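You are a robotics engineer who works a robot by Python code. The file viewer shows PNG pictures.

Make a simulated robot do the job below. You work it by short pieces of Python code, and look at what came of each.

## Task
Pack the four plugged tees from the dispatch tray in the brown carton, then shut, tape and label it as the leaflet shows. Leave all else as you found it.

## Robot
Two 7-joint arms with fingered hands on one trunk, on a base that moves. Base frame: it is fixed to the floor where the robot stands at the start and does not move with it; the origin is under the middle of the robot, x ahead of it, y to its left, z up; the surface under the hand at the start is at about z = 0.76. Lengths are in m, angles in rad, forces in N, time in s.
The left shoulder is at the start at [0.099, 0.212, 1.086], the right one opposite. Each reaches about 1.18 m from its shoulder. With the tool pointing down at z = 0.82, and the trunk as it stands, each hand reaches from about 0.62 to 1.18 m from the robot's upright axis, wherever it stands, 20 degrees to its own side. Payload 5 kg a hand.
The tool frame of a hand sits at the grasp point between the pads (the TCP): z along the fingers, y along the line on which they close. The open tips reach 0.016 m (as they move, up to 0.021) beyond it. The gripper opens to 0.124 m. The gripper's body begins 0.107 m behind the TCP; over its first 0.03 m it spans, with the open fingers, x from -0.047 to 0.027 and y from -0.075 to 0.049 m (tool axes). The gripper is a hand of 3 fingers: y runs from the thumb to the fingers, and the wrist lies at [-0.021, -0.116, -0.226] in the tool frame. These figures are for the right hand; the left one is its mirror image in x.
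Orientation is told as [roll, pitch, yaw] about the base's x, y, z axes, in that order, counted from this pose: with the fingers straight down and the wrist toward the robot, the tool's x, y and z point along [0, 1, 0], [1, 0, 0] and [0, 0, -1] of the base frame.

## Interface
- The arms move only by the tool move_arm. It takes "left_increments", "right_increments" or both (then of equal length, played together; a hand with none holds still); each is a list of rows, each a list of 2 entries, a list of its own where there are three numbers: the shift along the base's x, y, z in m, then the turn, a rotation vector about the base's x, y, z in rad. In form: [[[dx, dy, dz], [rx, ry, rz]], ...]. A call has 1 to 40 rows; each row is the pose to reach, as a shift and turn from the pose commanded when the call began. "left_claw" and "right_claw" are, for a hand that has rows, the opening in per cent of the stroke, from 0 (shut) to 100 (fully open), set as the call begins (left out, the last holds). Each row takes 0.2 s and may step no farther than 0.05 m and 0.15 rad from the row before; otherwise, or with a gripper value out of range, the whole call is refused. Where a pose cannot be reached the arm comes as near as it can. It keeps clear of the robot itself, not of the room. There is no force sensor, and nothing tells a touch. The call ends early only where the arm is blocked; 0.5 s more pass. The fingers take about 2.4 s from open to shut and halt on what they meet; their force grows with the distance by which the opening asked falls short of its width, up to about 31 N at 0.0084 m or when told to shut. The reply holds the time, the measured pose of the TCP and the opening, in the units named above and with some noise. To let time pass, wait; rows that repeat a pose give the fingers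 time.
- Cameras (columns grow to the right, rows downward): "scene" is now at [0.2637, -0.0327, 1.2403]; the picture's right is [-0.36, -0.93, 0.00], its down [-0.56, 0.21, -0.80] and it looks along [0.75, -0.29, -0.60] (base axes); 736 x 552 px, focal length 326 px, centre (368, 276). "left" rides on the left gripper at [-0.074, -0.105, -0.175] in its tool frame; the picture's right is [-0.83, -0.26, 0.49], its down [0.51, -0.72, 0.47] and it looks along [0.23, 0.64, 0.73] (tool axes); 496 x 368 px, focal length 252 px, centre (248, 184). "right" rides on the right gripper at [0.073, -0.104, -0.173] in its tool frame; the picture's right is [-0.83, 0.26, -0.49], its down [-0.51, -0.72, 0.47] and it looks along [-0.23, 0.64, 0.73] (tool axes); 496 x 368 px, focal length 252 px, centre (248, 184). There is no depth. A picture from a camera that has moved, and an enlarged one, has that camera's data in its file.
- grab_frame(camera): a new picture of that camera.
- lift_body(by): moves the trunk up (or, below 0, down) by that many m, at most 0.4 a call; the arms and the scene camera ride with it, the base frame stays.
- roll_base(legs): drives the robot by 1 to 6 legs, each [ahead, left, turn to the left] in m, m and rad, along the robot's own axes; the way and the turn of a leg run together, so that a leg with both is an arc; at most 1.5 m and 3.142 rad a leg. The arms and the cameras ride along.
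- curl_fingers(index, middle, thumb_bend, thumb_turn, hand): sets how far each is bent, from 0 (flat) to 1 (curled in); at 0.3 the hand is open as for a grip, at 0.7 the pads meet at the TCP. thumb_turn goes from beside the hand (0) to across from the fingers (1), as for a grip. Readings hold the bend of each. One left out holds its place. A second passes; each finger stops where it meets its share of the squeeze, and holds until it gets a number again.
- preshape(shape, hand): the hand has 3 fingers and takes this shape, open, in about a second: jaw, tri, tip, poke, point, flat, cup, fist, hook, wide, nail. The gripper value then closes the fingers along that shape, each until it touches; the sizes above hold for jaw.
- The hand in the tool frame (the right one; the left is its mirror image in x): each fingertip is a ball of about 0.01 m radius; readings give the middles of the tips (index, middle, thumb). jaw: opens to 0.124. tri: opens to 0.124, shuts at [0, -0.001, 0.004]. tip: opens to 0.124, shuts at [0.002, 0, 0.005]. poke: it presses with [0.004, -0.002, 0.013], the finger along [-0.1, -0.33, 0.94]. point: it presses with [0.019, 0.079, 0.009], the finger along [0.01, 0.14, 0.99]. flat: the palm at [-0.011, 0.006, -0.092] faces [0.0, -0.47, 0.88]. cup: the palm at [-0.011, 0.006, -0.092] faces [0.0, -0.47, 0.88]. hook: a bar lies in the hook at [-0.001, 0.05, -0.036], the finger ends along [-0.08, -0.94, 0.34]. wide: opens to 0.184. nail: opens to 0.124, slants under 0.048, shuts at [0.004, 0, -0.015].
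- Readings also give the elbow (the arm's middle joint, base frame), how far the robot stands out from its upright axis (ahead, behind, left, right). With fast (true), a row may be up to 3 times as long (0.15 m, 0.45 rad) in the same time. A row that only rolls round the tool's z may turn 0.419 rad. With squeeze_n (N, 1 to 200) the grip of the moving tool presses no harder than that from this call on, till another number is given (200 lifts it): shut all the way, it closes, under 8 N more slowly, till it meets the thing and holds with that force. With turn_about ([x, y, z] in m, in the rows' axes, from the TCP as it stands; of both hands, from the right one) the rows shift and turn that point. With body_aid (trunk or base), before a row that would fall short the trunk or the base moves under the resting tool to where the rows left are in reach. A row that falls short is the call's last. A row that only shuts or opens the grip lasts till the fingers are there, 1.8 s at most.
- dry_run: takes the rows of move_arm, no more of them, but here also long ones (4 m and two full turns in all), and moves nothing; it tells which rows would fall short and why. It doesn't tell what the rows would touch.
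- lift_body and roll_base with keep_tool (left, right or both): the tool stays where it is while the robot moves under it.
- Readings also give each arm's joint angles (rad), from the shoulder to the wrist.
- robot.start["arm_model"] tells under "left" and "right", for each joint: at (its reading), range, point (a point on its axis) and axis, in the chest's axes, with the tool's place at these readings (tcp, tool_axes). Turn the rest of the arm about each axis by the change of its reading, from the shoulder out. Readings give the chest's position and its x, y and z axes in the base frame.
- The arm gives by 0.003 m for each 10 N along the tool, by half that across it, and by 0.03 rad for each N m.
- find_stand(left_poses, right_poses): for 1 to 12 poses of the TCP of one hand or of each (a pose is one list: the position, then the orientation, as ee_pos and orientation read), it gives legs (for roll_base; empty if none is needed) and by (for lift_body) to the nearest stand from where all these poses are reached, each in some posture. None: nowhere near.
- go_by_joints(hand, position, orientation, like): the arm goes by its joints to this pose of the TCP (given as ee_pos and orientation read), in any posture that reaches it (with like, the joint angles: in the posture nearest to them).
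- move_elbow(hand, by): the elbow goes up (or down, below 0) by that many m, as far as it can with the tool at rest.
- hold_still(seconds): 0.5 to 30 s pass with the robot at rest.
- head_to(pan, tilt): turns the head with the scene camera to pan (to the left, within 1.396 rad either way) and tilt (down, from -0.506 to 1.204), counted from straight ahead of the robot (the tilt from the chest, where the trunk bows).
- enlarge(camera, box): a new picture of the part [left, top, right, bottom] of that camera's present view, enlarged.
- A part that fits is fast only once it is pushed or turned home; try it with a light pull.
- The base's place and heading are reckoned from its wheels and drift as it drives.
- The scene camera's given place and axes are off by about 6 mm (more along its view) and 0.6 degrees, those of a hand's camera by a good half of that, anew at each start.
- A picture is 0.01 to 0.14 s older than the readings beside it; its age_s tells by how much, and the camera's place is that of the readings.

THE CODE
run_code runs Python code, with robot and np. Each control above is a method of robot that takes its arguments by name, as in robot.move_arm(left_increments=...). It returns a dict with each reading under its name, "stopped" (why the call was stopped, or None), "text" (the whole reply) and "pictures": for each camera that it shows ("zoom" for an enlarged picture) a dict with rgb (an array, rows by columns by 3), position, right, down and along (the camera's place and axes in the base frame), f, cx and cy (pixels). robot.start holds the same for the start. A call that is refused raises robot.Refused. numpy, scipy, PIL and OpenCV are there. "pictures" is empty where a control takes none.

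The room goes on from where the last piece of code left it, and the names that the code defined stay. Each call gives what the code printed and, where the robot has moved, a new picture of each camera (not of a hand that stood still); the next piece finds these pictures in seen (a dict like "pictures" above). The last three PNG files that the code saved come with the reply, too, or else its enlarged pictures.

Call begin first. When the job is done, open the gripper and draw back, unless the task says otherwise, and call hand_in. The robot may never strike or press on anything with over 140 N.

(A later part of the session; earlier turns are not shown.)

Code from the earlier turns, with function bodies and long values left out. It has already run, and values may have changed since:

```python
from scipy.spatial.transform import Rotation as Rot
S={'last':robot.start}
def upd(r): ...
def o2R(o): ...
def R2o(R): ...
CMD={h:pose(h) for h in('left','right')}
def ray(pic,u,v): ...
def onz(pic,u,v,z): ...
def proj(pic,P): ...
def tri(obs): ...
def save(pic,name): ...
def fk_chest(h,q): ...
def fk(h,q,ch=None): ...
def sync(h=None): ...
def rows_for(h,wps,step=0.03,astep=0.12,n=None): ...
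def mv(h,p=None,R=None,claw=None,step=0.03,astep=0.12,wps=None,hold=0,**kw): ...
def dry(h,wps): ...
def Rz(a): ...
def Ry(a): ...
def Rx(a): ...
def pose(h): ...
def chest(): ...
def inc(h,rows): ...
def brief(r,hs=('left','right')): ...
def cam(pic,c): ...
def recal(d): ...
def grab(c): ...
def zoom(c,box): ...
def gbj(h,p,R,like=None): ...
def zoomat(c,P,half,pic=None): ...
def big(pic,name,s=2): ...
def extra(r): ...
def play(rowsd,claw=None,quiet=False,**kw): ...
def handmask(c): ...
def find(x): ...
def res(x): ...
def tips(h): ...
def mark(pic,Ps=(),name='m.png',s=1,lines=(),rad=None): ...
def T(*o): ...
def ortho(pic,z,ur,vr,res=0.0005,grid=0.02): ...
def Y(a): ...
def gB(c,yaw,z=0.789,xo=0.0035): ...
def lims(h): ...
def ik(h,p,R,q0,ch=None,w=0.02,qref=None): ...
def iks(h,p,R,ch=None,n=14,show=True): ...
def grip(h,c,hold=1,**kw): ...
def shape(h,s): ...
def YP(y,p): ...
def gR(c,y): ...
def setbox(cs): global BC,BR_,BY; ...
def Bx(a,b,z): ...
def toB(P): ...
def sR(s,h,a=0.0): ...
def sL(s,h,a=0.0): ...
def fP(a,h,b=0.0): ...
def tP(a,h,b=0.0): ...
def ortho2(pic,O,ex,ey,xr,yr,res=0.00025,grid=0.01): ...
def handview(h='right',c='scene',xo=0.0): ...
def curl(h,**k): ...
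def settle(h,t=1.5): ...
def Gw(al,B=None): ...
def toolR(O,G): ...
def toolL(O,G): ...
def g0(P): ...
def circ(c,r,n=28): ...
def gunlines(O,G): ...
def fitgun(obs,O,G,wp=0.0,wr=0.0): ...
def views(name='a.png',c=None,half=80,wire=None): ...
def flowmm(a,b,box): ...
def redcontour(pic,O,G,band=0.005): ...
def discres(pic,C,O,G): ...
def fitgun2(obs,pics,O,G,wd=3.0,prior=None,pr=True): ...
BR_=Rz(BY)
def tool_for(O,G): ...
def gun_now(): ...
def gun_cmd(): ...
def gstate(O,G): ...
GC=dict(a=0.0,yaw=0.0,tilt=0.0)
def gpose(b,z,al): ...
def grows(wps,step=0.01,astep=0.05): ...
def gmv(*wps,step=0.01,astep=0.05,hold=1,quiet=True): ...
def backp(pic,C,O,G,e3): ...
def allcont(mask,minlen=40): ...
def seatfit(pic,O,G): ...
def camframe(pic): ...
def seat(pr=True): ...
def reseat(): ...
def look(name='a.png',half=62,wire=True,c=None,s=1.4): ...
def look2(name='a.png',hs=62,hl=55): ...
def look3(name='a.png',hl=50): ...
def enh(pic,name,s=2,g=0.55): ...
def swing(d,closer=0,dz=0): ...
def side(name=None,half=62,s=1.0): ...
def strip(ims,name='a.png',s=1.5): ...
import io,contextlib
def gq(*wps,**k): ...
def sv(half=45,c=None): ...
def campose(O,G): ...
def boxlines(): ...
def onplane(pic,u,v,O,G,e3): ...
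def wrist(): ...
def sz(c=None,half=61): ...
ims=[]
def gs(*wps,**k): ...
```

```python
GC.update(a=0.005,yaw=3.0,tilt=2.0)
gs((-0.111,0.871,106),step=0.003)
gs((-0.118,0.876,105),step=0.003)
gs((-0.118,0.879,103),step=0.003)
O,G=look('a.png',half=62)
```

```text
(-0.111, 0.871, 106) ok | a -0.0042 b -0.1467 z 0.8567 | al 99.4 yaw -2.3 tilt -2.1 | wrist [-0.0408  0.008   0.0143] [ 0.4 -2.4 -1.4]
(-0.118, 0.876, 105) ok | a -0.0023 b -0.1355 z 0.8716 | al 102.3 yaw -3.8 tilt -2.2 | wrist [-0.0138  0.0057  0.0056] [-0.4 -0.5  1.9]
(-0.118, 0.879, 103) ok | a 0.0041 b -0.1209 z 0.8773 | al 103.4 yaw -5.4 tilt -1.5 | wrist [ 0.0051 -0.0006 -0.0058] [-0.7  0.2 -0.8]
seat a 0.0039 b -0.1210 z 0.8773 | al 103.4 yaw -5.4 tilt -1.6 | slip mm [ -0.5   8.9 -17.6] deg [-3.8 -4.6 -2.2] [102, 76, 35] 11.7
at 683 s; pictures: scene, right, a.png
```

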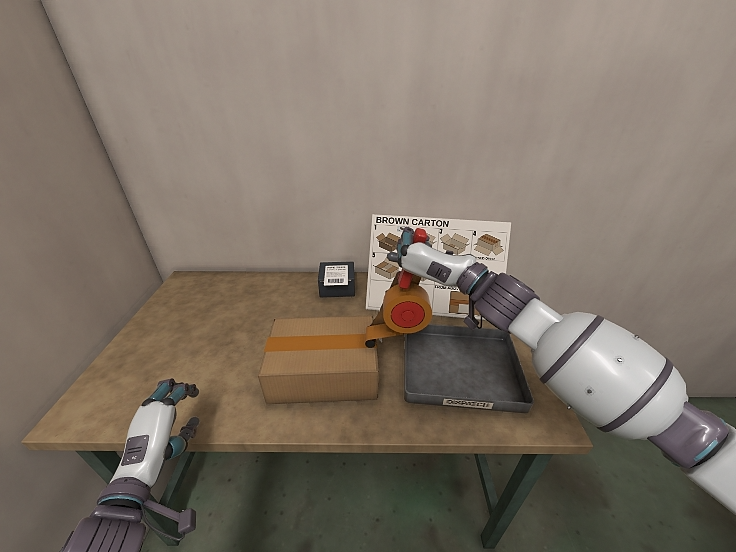

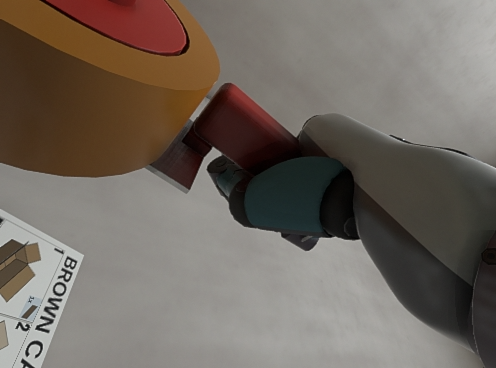

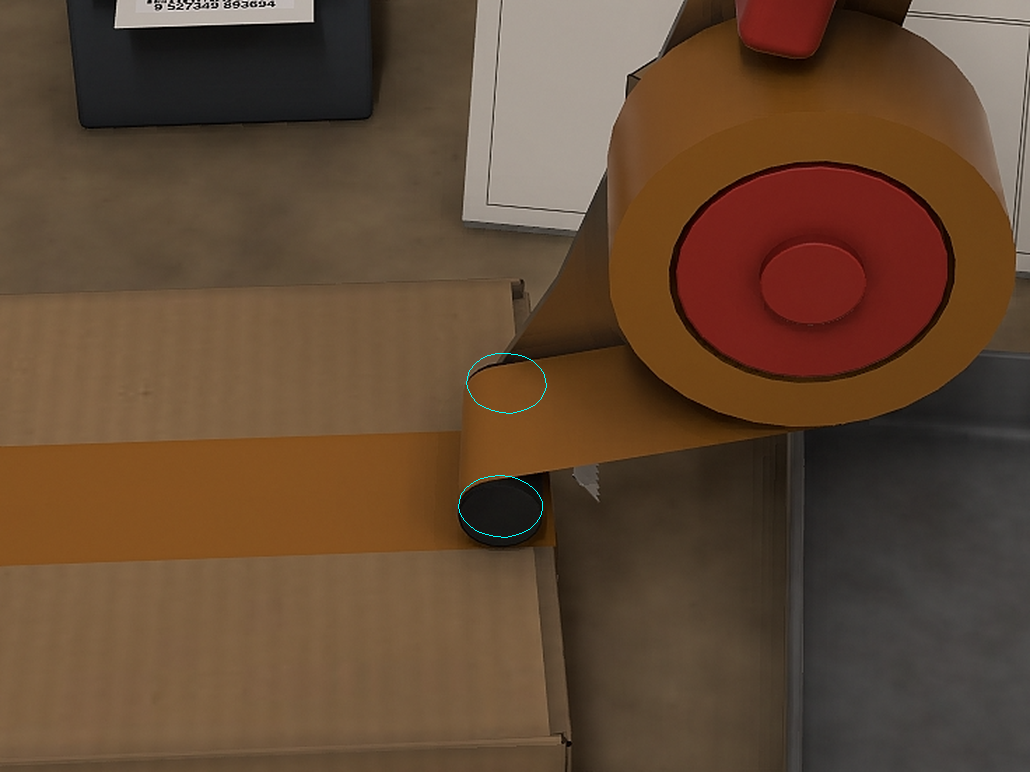

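```python
GC.update(a=0.003,yaw=8.0,tilt=3.3)
gs((-0.120,0.876,92),step=0.003)
gs((-0.120,0.872,84),step=0.003)
gs((-0.085,0.872,82),step=0.007)
O,G=look('a.png',half=62)
```

```text
(-0.12, 0.876, 92) ok | a -0.0020 b -0.1169 z 0.8750 | al 93.9 yaw -1.0 tilt 0.5 | wrist [ 0.0135  0.0082 -0.0015] [1.2 0.5 0.3]
(-0.12, 0.872, 84) ok | a -0.0027 b -0.1402 z 0.8735 | al 81.0 yaw 3.7 tilt 1.2 | wrist [ 0.0126 -0.0019 -0.0016] [ 0.9 -0.9  0.8]
(-0.085, 0.872, 82) ok | a -0.0089 b -0.0840 z 0.8757 | al 83.5 yaw 1.1 tilt 0.5 | wrist [ 0.0047  0.0193 -0.0003] [-0.6  1.4  2.8]
seat a -0.0094 b -0.0843 z 0.8756 | al 83.4 yaw 1.0 tilt 0.3 | slip mm [  0.8   5.8 -21.8] deg [-1.8 -5.7 -1.4] [97, 72, 36] 12.8
at 687 s; pictures: scene, right, a.png
```

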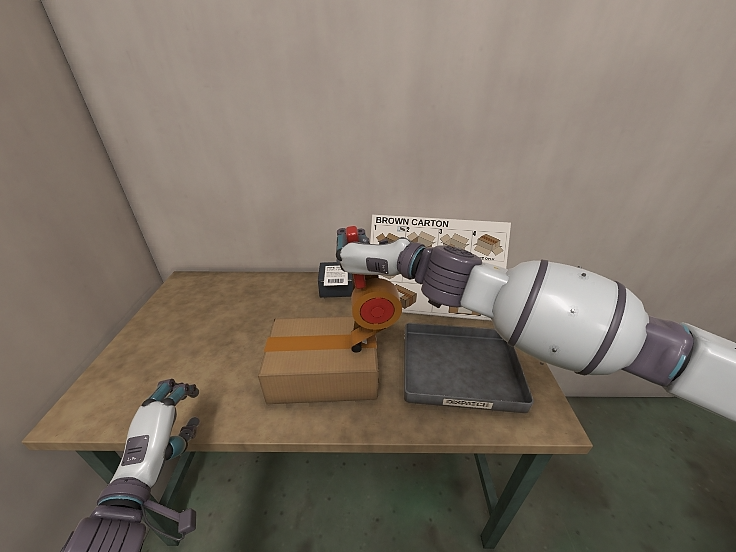

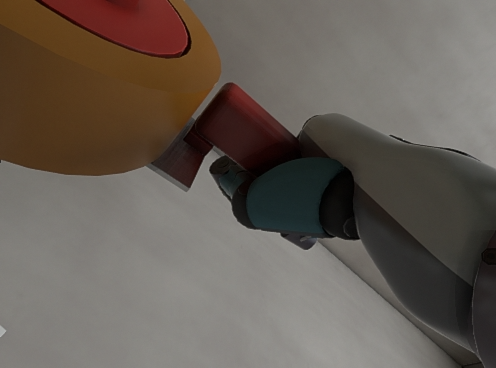

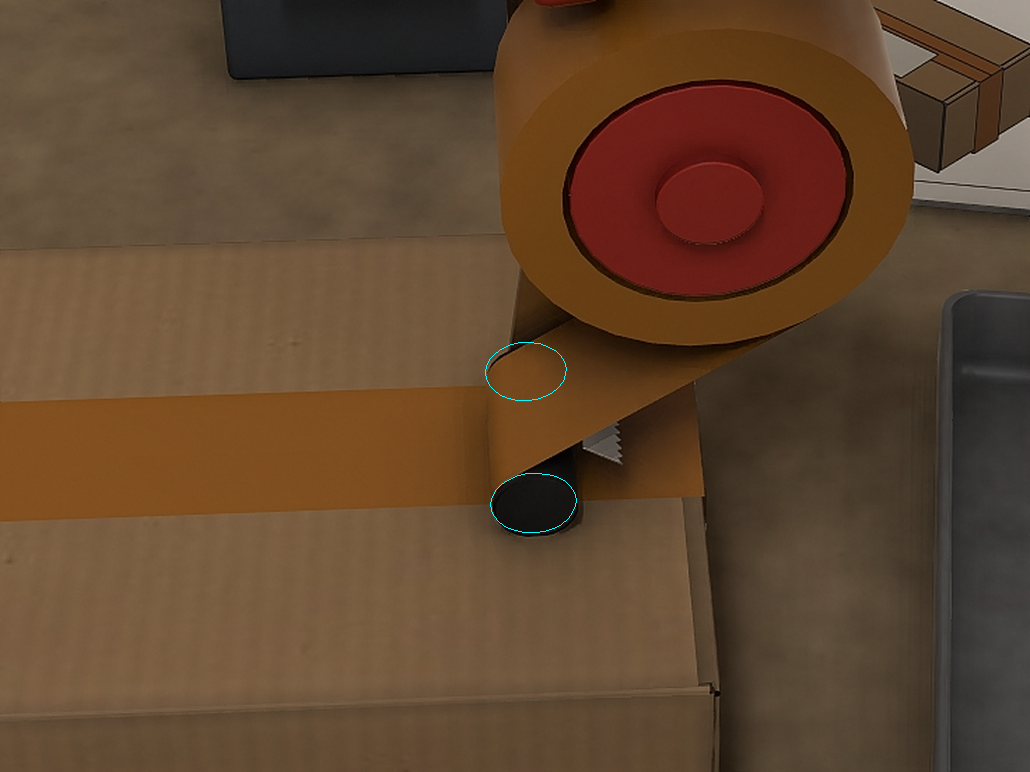

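```python
z=zoomat('scene',Bx(-0.02,-0.11,0.866),40); enh(z,'a.png',1.6)
l=grab('left'); print(proj(l,Bx(0,-0.1,0.866))); l=zoomat('left',Bx(0,-0.08,0.87),41); enh(l,'b.png',2)
```

```text
[594.0482  67.5574]
at 687 s; pictures: a.png, b.png
```

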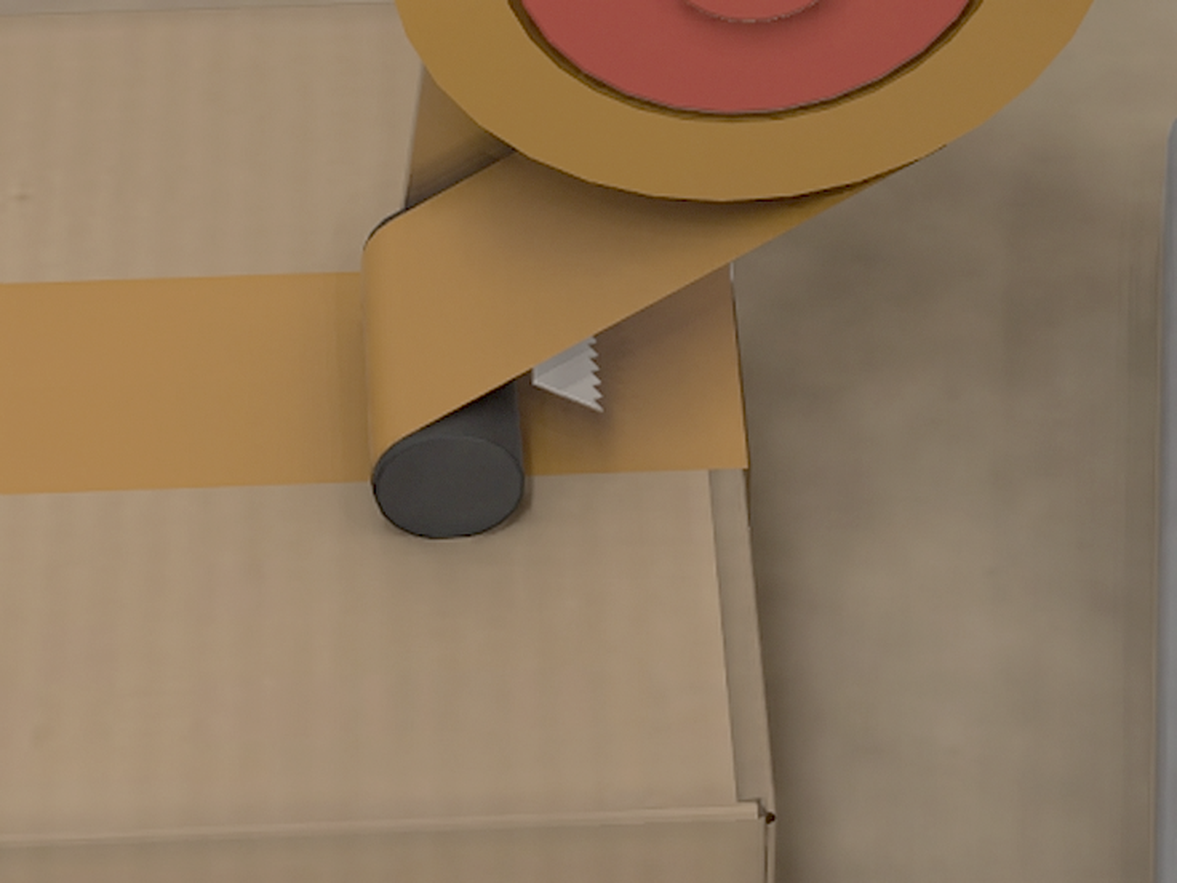

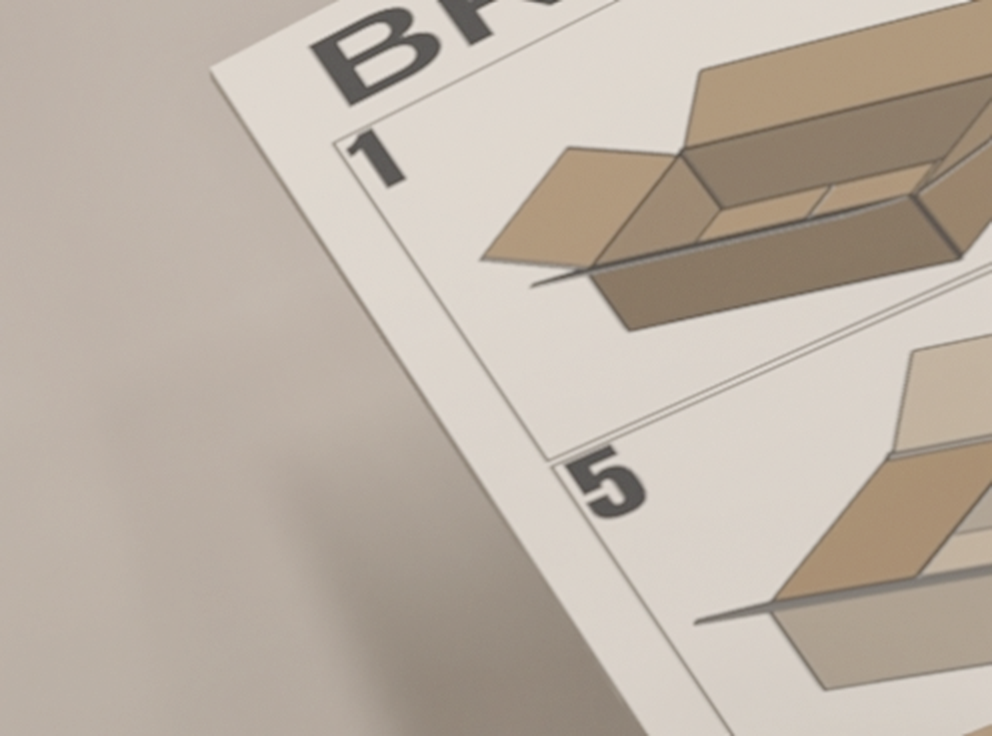

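```python
GC.update(a=0.011,yaw=6.5,tilt=3.0)
gs((-0.04,0.872,80),step=0.008)
gs((0.01,0.871,74),step=0.008)
O,G=look('a.png',half=62)
```

```text
(-0.04, 0.872, 80) ok | a -0.0074 b -0.0534 z 0.8768 | al 78.5 yaw 0.2 tilt -0.8 | wrist [-0.0065  0.0191 -0.0014] [-2.  -0.2  2.1]
(0.01, 0.871, 74) ok | a -0.0074 b -0.0076 z 0.8760 | al 71.2 yaw 0.5 tilt -1.0 | wrist [-0.0048  0.0119 -0.0016] [0.7 2.1 1.8]
seat a -0.0080 b -0.0079 z 0.8760 | al 71.1 yaw 0.4 tilt -1.2 | slip mm [  1.2  20.3 -31. ] deg [ 0.3 -7.8 -4.6] [114, 67, 44] 13.6
at 691 s; pictures: scene, right, a.png
```

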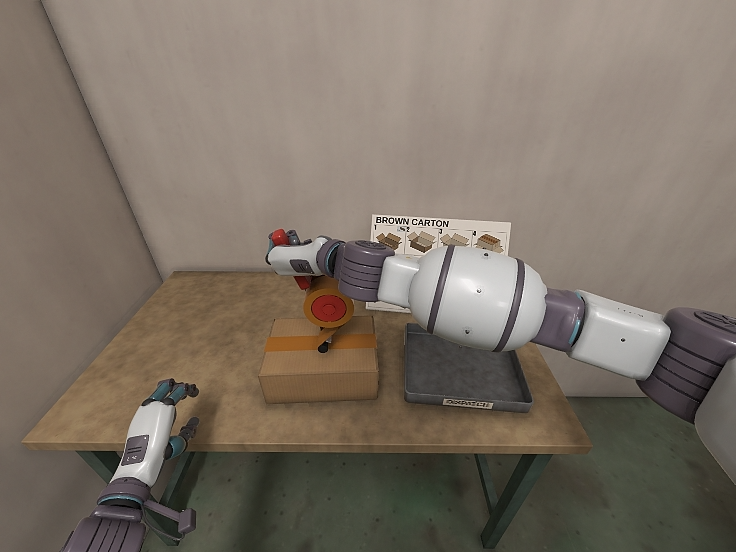

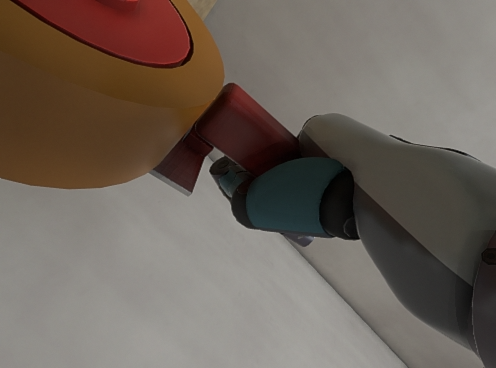

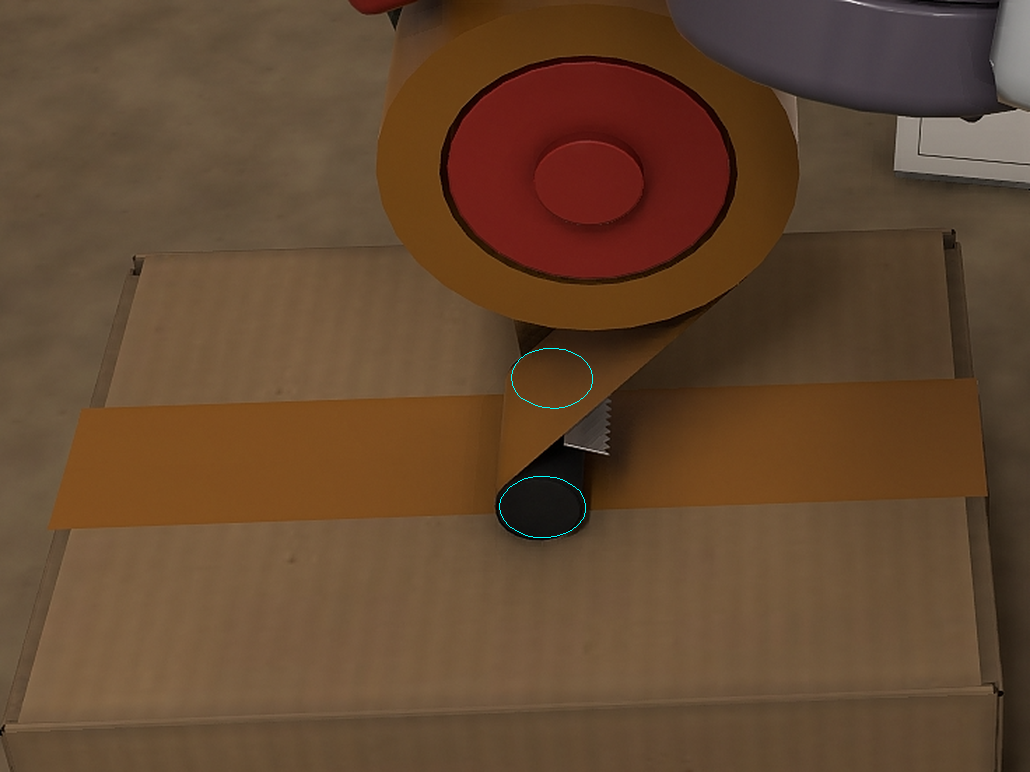

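```python
GC.update(a=0.011,yaw=2.5,tilt=3.0)
gs((0.06,0.869,66),step=0.008)
gs((0.10,0.866,58),step=0.008)
O,G=look2('a.png')
```

```text
(0.06, 0.869, 66) ok | a -0.0081 b 0.0422 z 0.8751 | al 62.6 yaw -3.2 tilt 0.3 | wrist [-0.008   0.0053 -0.0017] [-0.4  0.9  0.9]
(0.1, 0.866, 58) ok | a -0.0068 b 0.0825 z 0.8757 | al 54.5 yaw -3.8 tilt 1.5 | wrist [-0.004   0.0067  0.0017] [-0.5  1.6 -0. ]
seat a -0.0069 b 0.0827 z 0.8758 | al 54.5 yaw -3.9 tilt 1.5 | slip mm [  1.   23.7 -29.9] deg [ 0.2 -7.2 -5.6] [135, 71, 44] 14.9
at 695 s; pictures: scene, right, a.png
```

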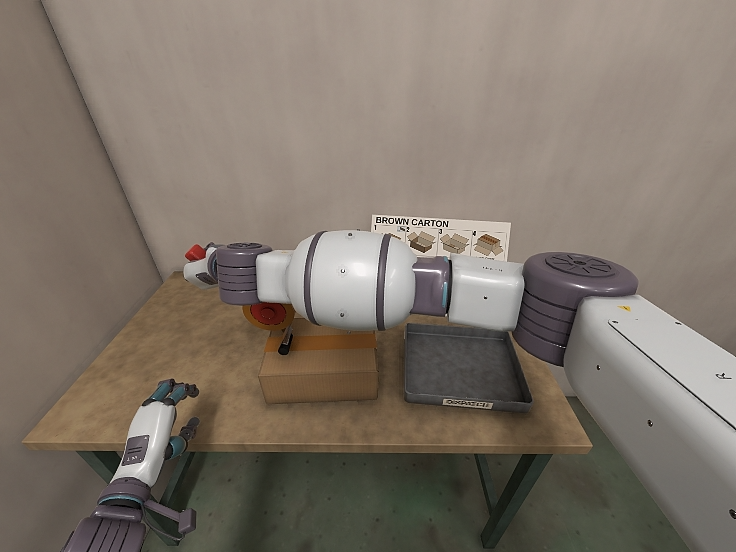

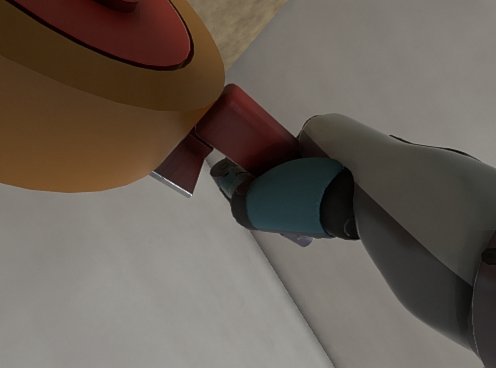

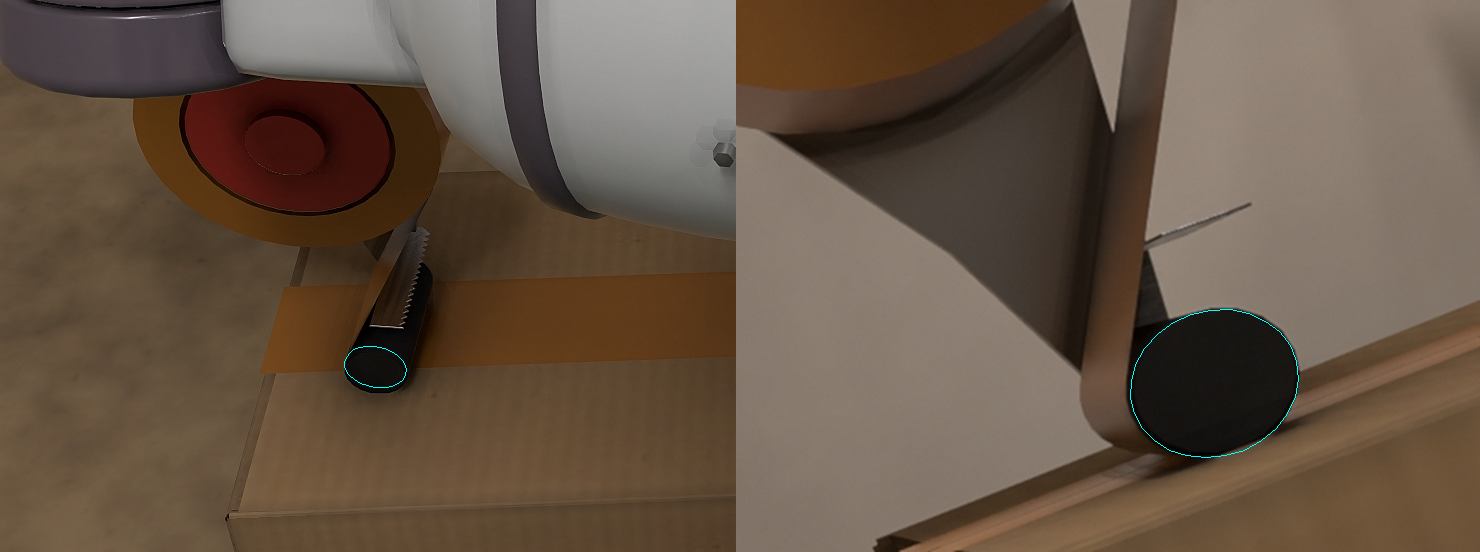

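```python
GC.update(a=0.008,yaw=4.0,tilt=2.0)
gs((0.128,0.863,50),step=0.006)
gs((0.140,0.860,44),step=0.004)
gs((0.140,0.856,38),step=0.004)
side('a.png');
```

```text
(0.128, 0.863, 50) ok | a -0.0064 b 0.1091 z 0.8759 | al 45.6 yaw -2.2 tilt 2.4 | wrist [-0.007  -0.0017 -0.004 ] [-0.8  0.6  1.6]
(0.14, 0.86, 44) ok | a -0.0075 b 0.1203 z 0.8768 | al 39.1 yaw -2.3 tilt 2.5 | wrist [-0.0044  0.0043 -0.0036] [0.9 0.7 0.2]
(0.14, 0.856, 38) ok | a -0.0076 b 0.1197 z 0.8763 | al 32.4 yaw -2.2 tilt 3.4 | wrist [-0.0098  0.0017 -0.0048] [0.6 0.8 3.4]
seat a -0.0074 b 0.1197 z 0.8763 | al 32.4 yaw -2.1 tilt 3.4 | slip mm [  0.9  30.1 -28.2] deg [ 0.3 -6.6 -7.3] [136, 69, 44] 16.5
   edge in gun frame [ 0.0001 -0.0233] D 0.0234 th -89.8
at 699 s; pictures: scene, right, a.png
```

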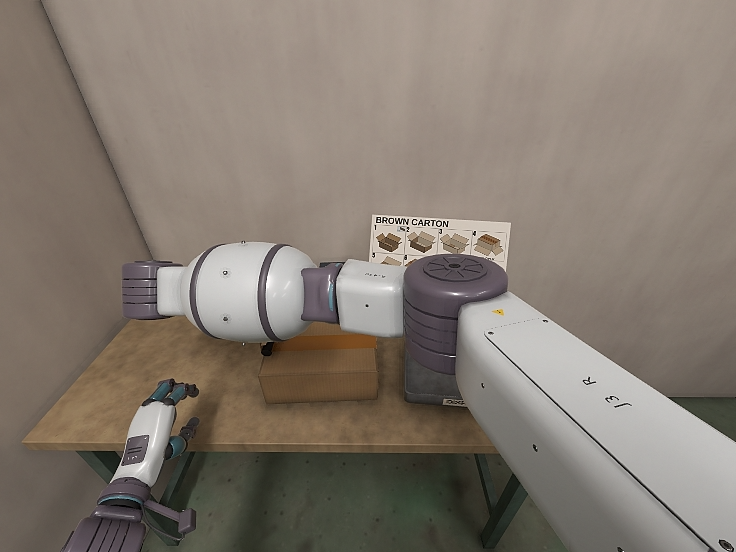

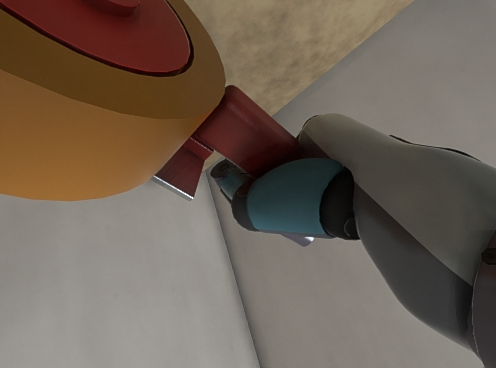

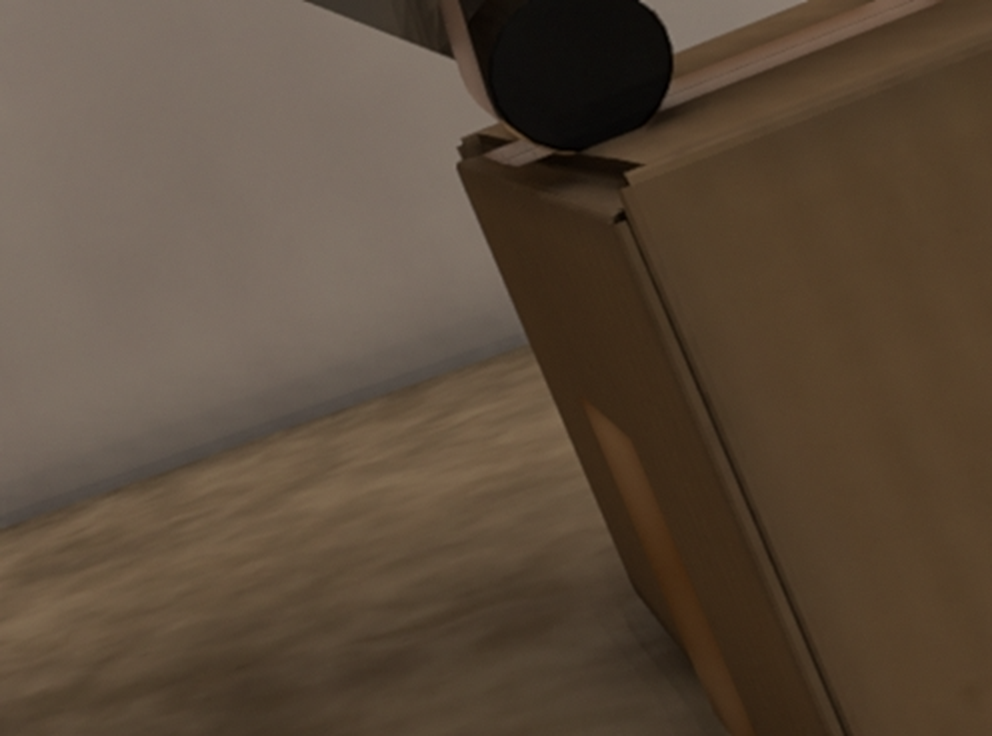

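```python
GC.update(a=0.008,yaw=4.5,tilt=0.5)
gs((0.143,0.865,37),step=0.003)
gs((0.143,0.868,36),step=0.003)
gs((0.140,0.864,34),step=0.003)
side('a.png');
```

```text
(0.143, 0.865, 37) ok | a -0.0045 b 0.1348 z 0.8723 | al 35.2 yaw -1.9 tilt 3.1 | wrist [ 0.0121 -0.0081 -0.0041] [1.1 0.4 0.2]
(0.143, 0.868, 36) ok | a -0.0020 b 0.1382 z 0.8709 | al 35.7 yaw -1.4 tilt 3.1 | wrist [ 0.0196 -0.0079 -0.0016] [ 0.9  0.2 -0.1]
(0.14, 0.864, 34) ok | a -0.0038 b 0.1343 z 0.8726 | al 32.6 yaw -1.4 tilt 3.2 | wrist [ 0.0124 -0.0038 -0.002 ] [-1.   0.9  1.6]
seat a -0.0039 b 0.1344 z 0.8725 | al 32.6 yaw -1.3 tilt 3.1 | slip mm [  0.7  17.3 -26.3] deg [-0.2 -6.2 -4.2] [122, 72, 44] 15.3
   edge in gun frame [-0.0104 -0.012 ] D 0.0159 th -131.0
at 702 s; pictures: scene, right, a.png
```

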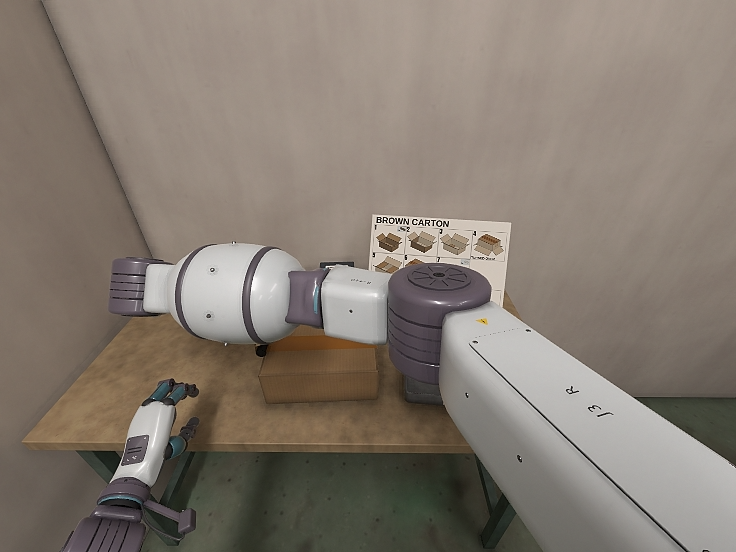

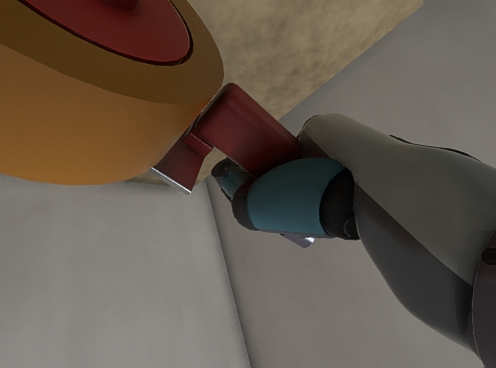

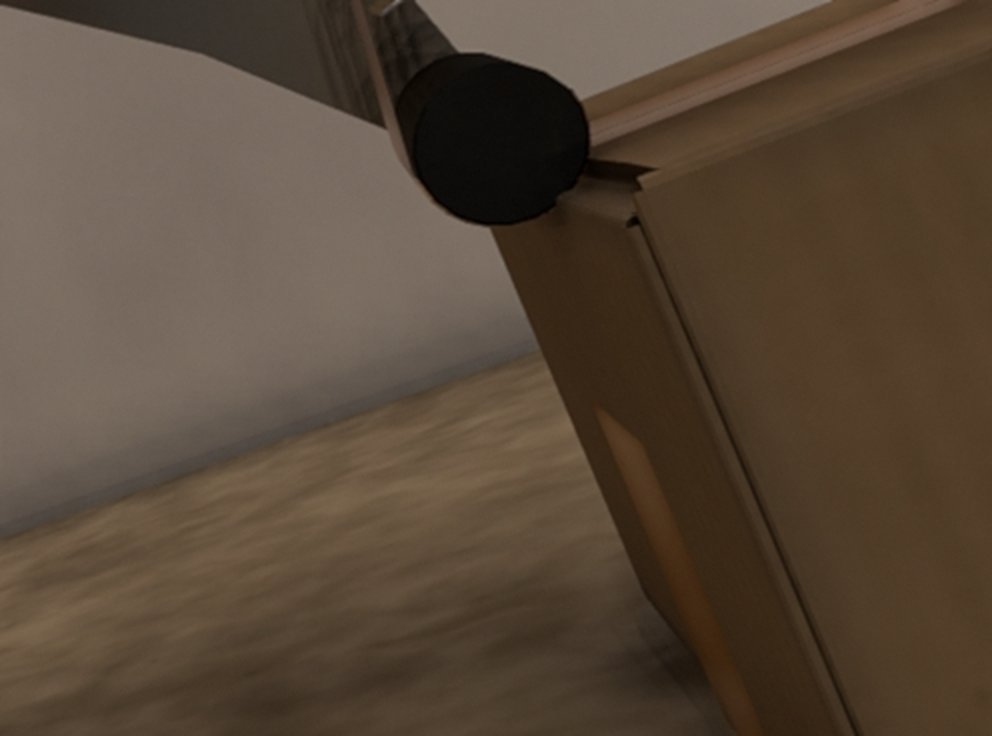

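```python
GC.update(a=0.007,yaw=4.5,tilt=-1.0)
gs((0.146,0.864,33),step=0.003)
gs((0.150,0.858,32),step=0.003)
gs((0.144,0.856,32),step=0.003)
print(S['last']['right_joint angles'])
side('a.png');
```

```text
(0.146, 0.864, 33) ok | a -0.0038 b 0.1413 z 0.8662 | al 32.5 yaw -1.4 tilt 2.0 | wrist [ 0.0181 -0.007  -0.0076] [ 1.3  0.8 -1.2]
(0.15, 0.858, 32) ok | a -0.0054 b 0.1457 z 0.8649 | al 31.1 yaw -1.2 tilt 1.9 | wrist [ 0.0058 -0.0061 -0.0008] [-1.1  1.7  0.8]
(0.144, 0.856, 32) ok | a -0.0039 b 0.1418 z 0.8570 | al 32.6 yaw -0.9 tilt 1.5 | wrist [ 0.0069 -0.0018 -0.0056] [ 0.1  2.3 -0.1]
[1.758, -0.23, -1.613, 1.124, 0.499, -0.819, -1.312]
seat a -0.0040 b 0.1418 z 0.8570 | al 32.6 yaw -0.9 tilt 1.5 | slip mm [  0.8   6.5 -25.3] deg [ 0.1 -5.9 -1.6] [110, 76, 38] 11.8
   edge in gun frame [-0.0082  0.0051] D 0.0097 th 148.0
at 706 s; pictures: scene, right, a.png
```

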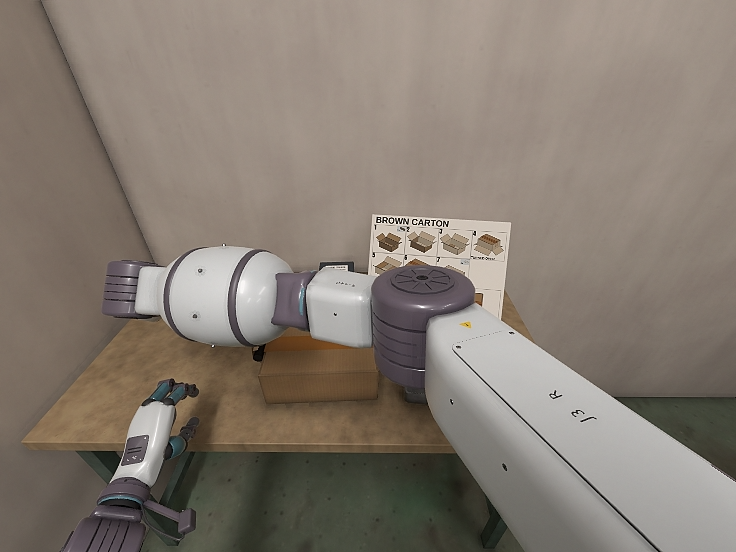

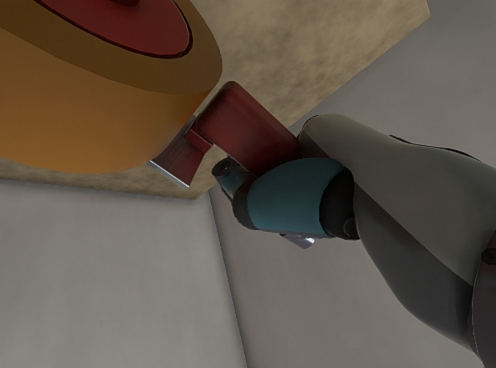

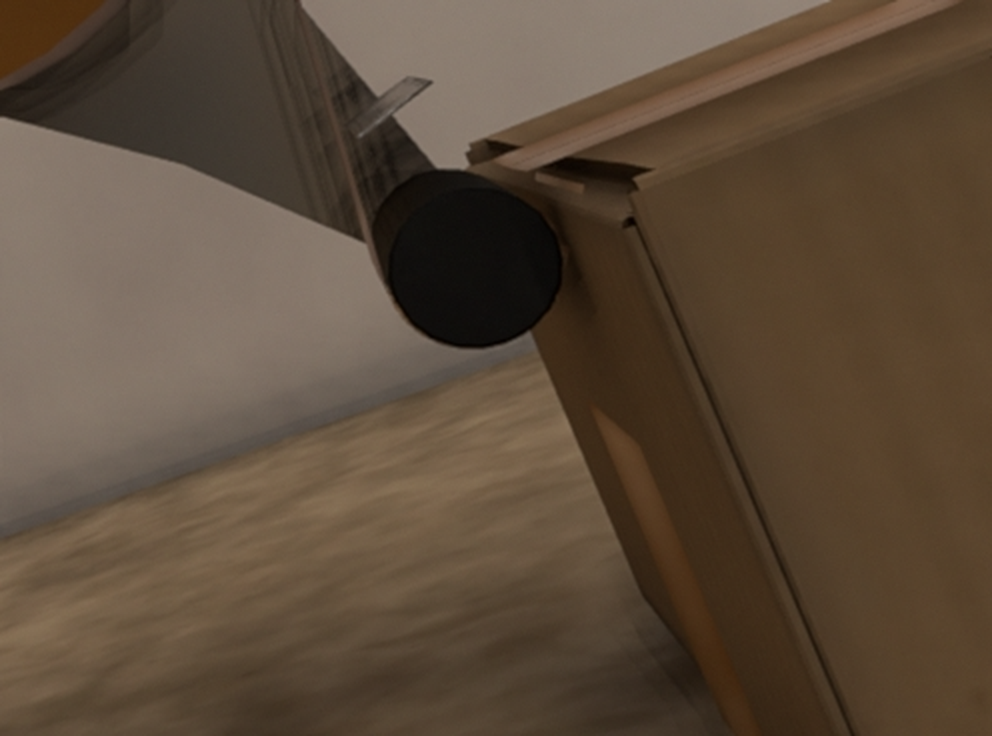

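```python
ims=[]
gs((0.137,0.860,31),step=0.003)
gs((0.131,0.862,30),step=0.003,hold=2); ims.append(sv(52))
gs((0.126,0.862,30),step=0.003,hold=2); ims.append(sv(52))
print(S['last']['right_joint angles'])
strip(ims)
```

```text
(0.137, 0.86, 31) ok | a -0.0020 b 0.1428 z 0.8525 | al 34.3 yaw -0.0 tilt 1.4 | wrist [ 0.0145  0.0017 -0.0025] [-0.3  1.2  0.7]
(0.131, 0.862, 30) ok | a 0.0045 b 0.1441 z 0.8453 | al 36.1 yaw 3.2 tilt 0.2 | wrist [ 0.0064  0.0016 -0.0004] [-0.3  1.1  0.3]
(0.126, 0.862, 30) ok | a 0.0075 b 0.1463 z 0.8388 | al 38.1 yaw 4.3 tilt 0.5 | wrist [ 0.0081 -0.0007 -0.0032] [-1.1  0.8 -1.5]
[1.766, -0.208, -1.621, 1.157, 0.515, -0.843, -1.333]
at 710 s; pictures: scene, right, a.png
```

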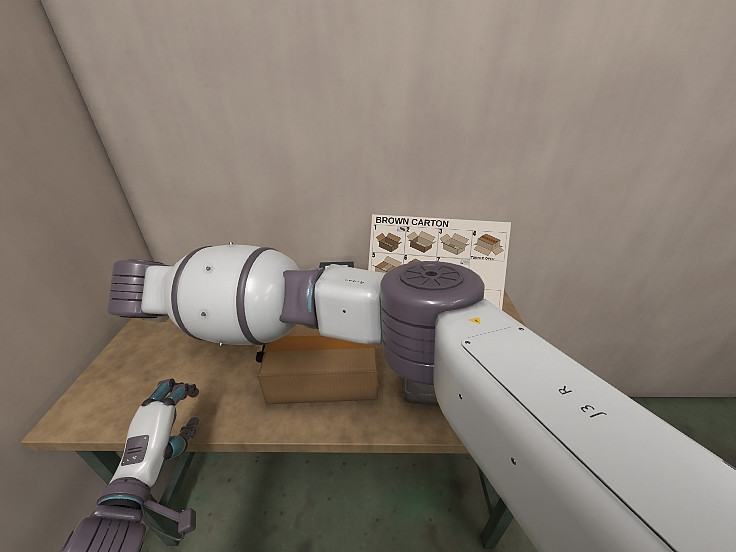

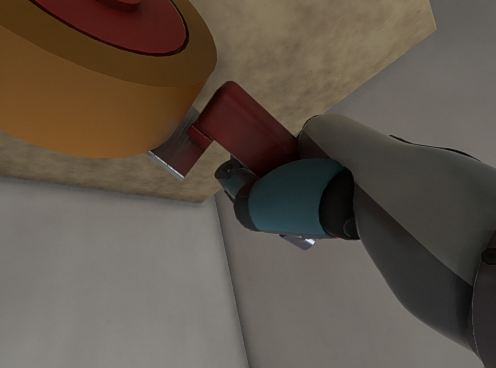

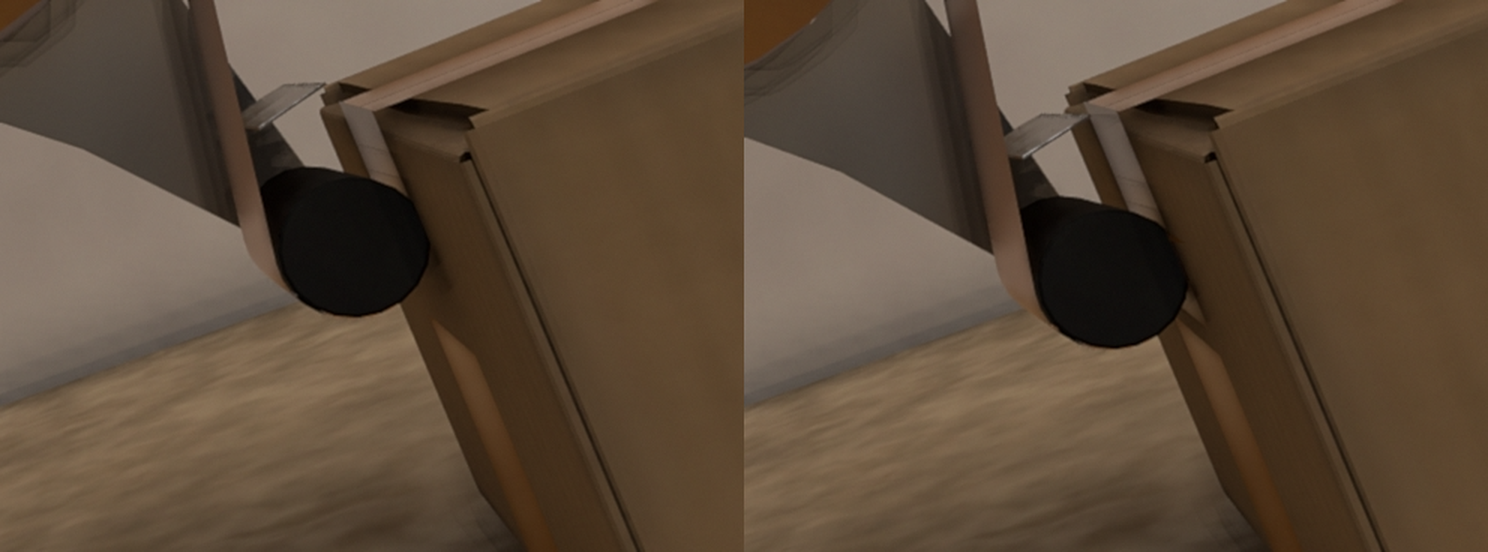

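```python
ims=[]
GC.update(a=0.002,yaw=2.0,tilt=-1.0)
gs((0.126,0.848,30),step=0.003,hold=1); ims.append(sv(52))
gs((0.126,0.834,31),step=0.003,hold=2); ims.append(sv(52))
print(S['last']['right_joint angles'])
strip(ims)
```

```text
(0.126, 0.848, 30) ok | a 0.0028 b 0.1433 z 0.8258 | al 37.3 yaw 2.3 tilt -0.6 | wrist [ 0.0109  0.0001 -0.0034] [ 0.1  1.4 -0.1]
(0.126, 0.834, 31) ok | a 0.0020 b 0.1445 z 0.8138 | al 38.1 yaw 2.0 tilt -0.6 | wrist [ 0.0156  0.0007 -0.0071] [-0.4  1.1  0.2]
[1.726, -0.218, -1.625, 1.124, 0.449, -0.841, -1.271]
at 713 s; pictures: scene, right, a.png
```

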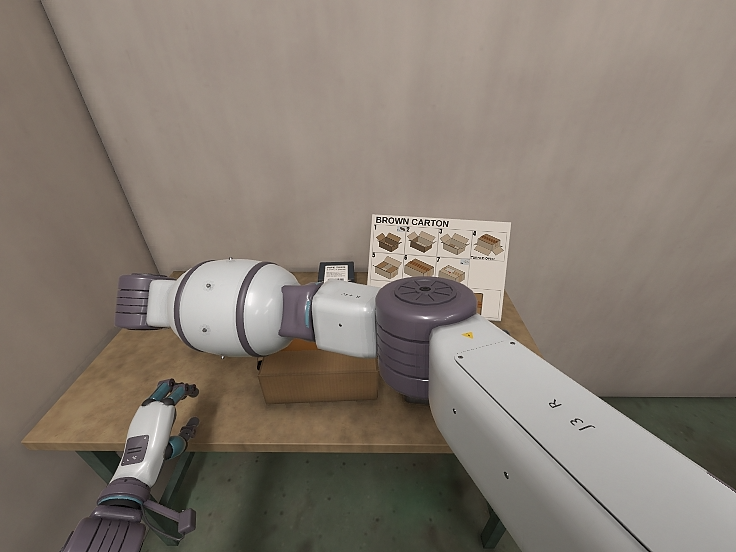

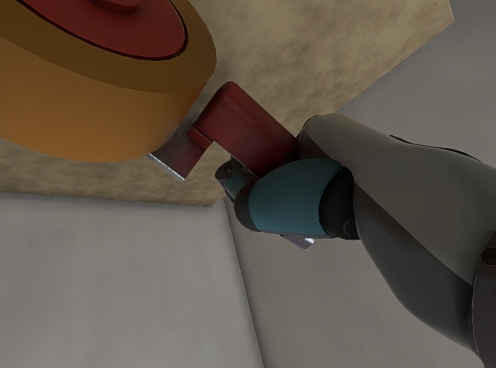

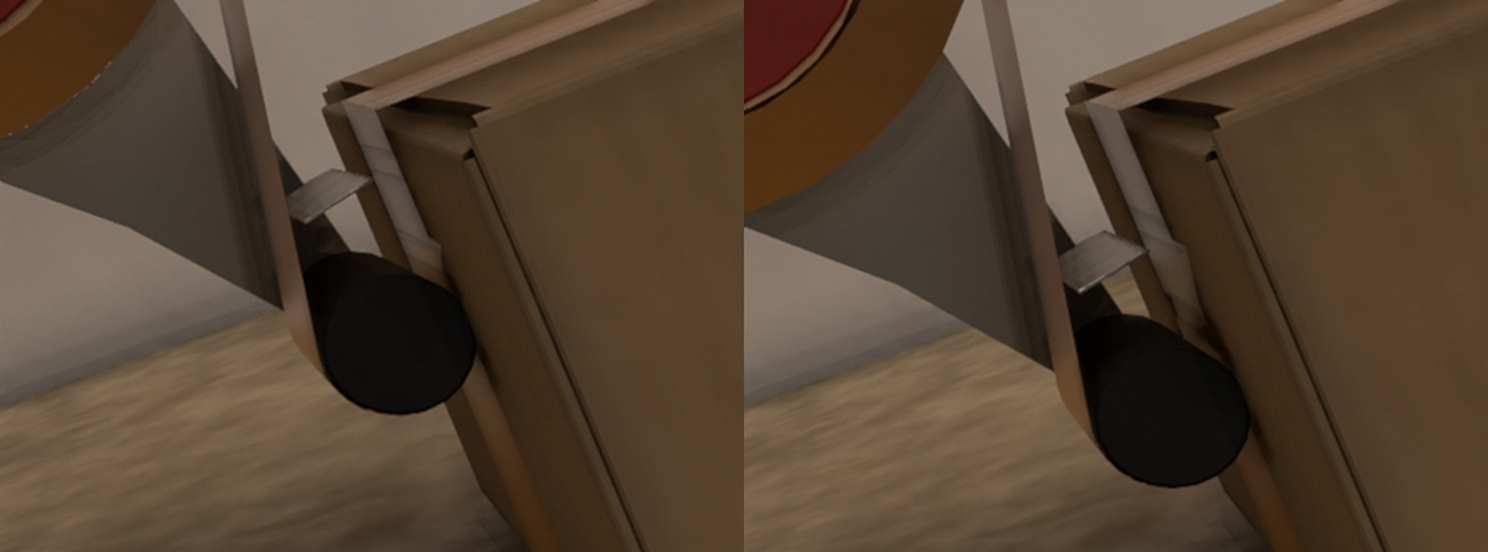

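```python
ims=[]
gs((0.124,0.830,31),step=0.003,hold=2); ims.append(sv(52))
gs((0.136,0.816,40),step=0.003,hold=1)
gs((0.139,0.812,46),step=0.003,hold=1); ims.append(sv(52))
strip(ims)
```

```text
(0.124, 0.83, 31) ok | a 0.0021 b 0.1444 z 0.8084 | al 38.7 yaw 2.0 tilt -0.7 | wrist [ 0.0168 -0.0002 -0.0064] [ 0.5  2.2 -0.3]
(0.136, 0.816, 40) ok | a -0.0004 b 0.1468 z 0.8062 | al 44.5 yaw 1.9 tilt -1.3 | wrist [-0.0009  0.0008 -0.0022] [-1.   1.6  1. ]
(0.139, 0.812, 46) ok | a 0.0012 b 0.1509 z 0.8026 | al 50.5 yaw 2.0 tilt -1.2 | wrist [-0.0005 -0.0012 -0.0037] [ 0.3  0.8 -0.8]
at 717 s; pictures: scene, right, a.png
```

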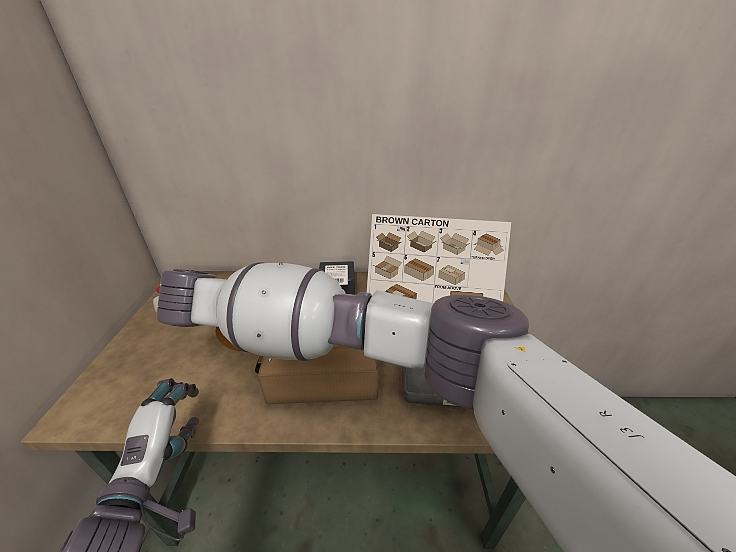

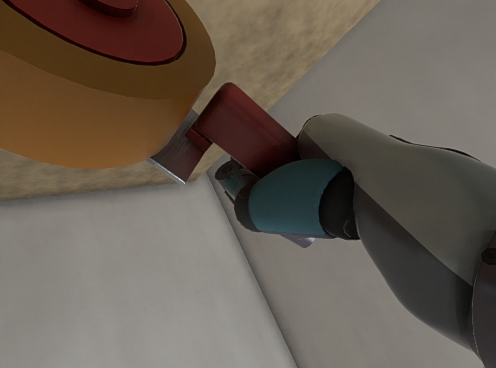

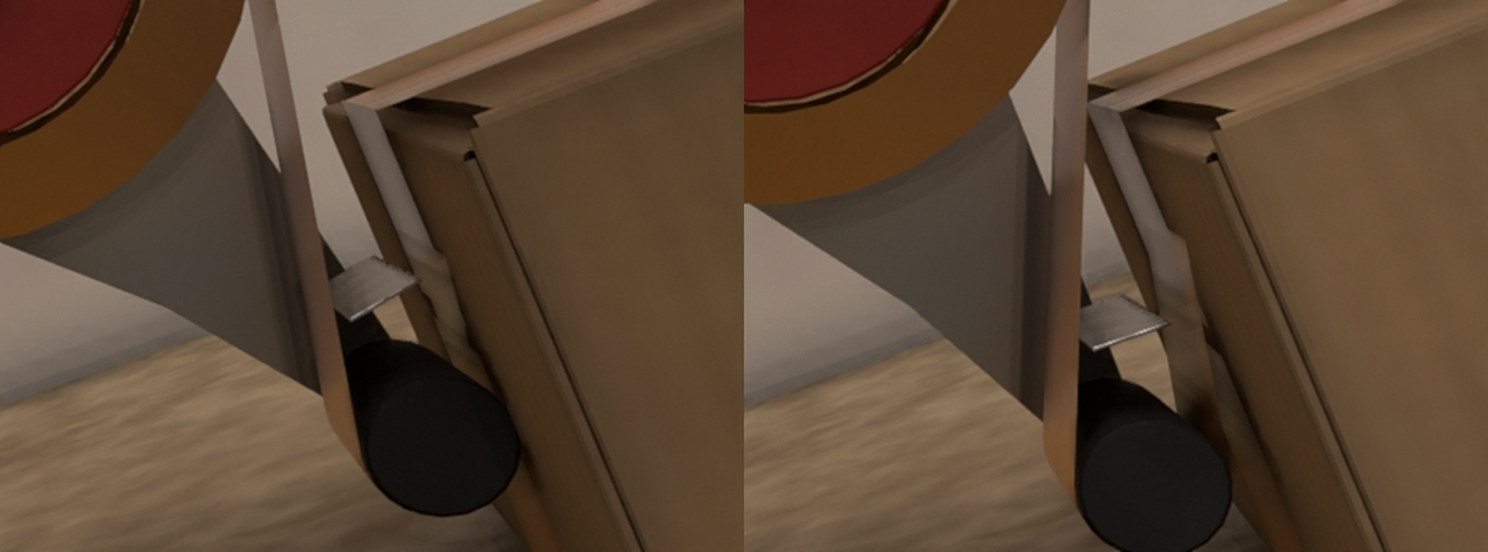

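```python
ims=[]
gs((0.136,0.817,49),step=0.003,hold=1); ims.append(sv(45))
gs((0.133,0.819,51),step=0.002,hold=2); ims.append(sv(45))
strip(ims)
```

```text
(0.136, 0.817, 49) ok | a 0.0021 b 0.1487 z 0.8081 | al 53.5 yaw 2.1 tilt -1.2 | wrist [ 0.0006 -0.0017  0.0001] [-1.   0.2  0.3]
(0.133, 0.819, 51) ok | a 0.0020 b 0.1487 z 0.8102 | al 56.2 yaw 2.3 tilt -0.9 | wrist [ 0.0062 -0.0033 -0.0014] [ 0.9 -0.2  0.9]
at 720 s; pictures: scene, right, a.png
```

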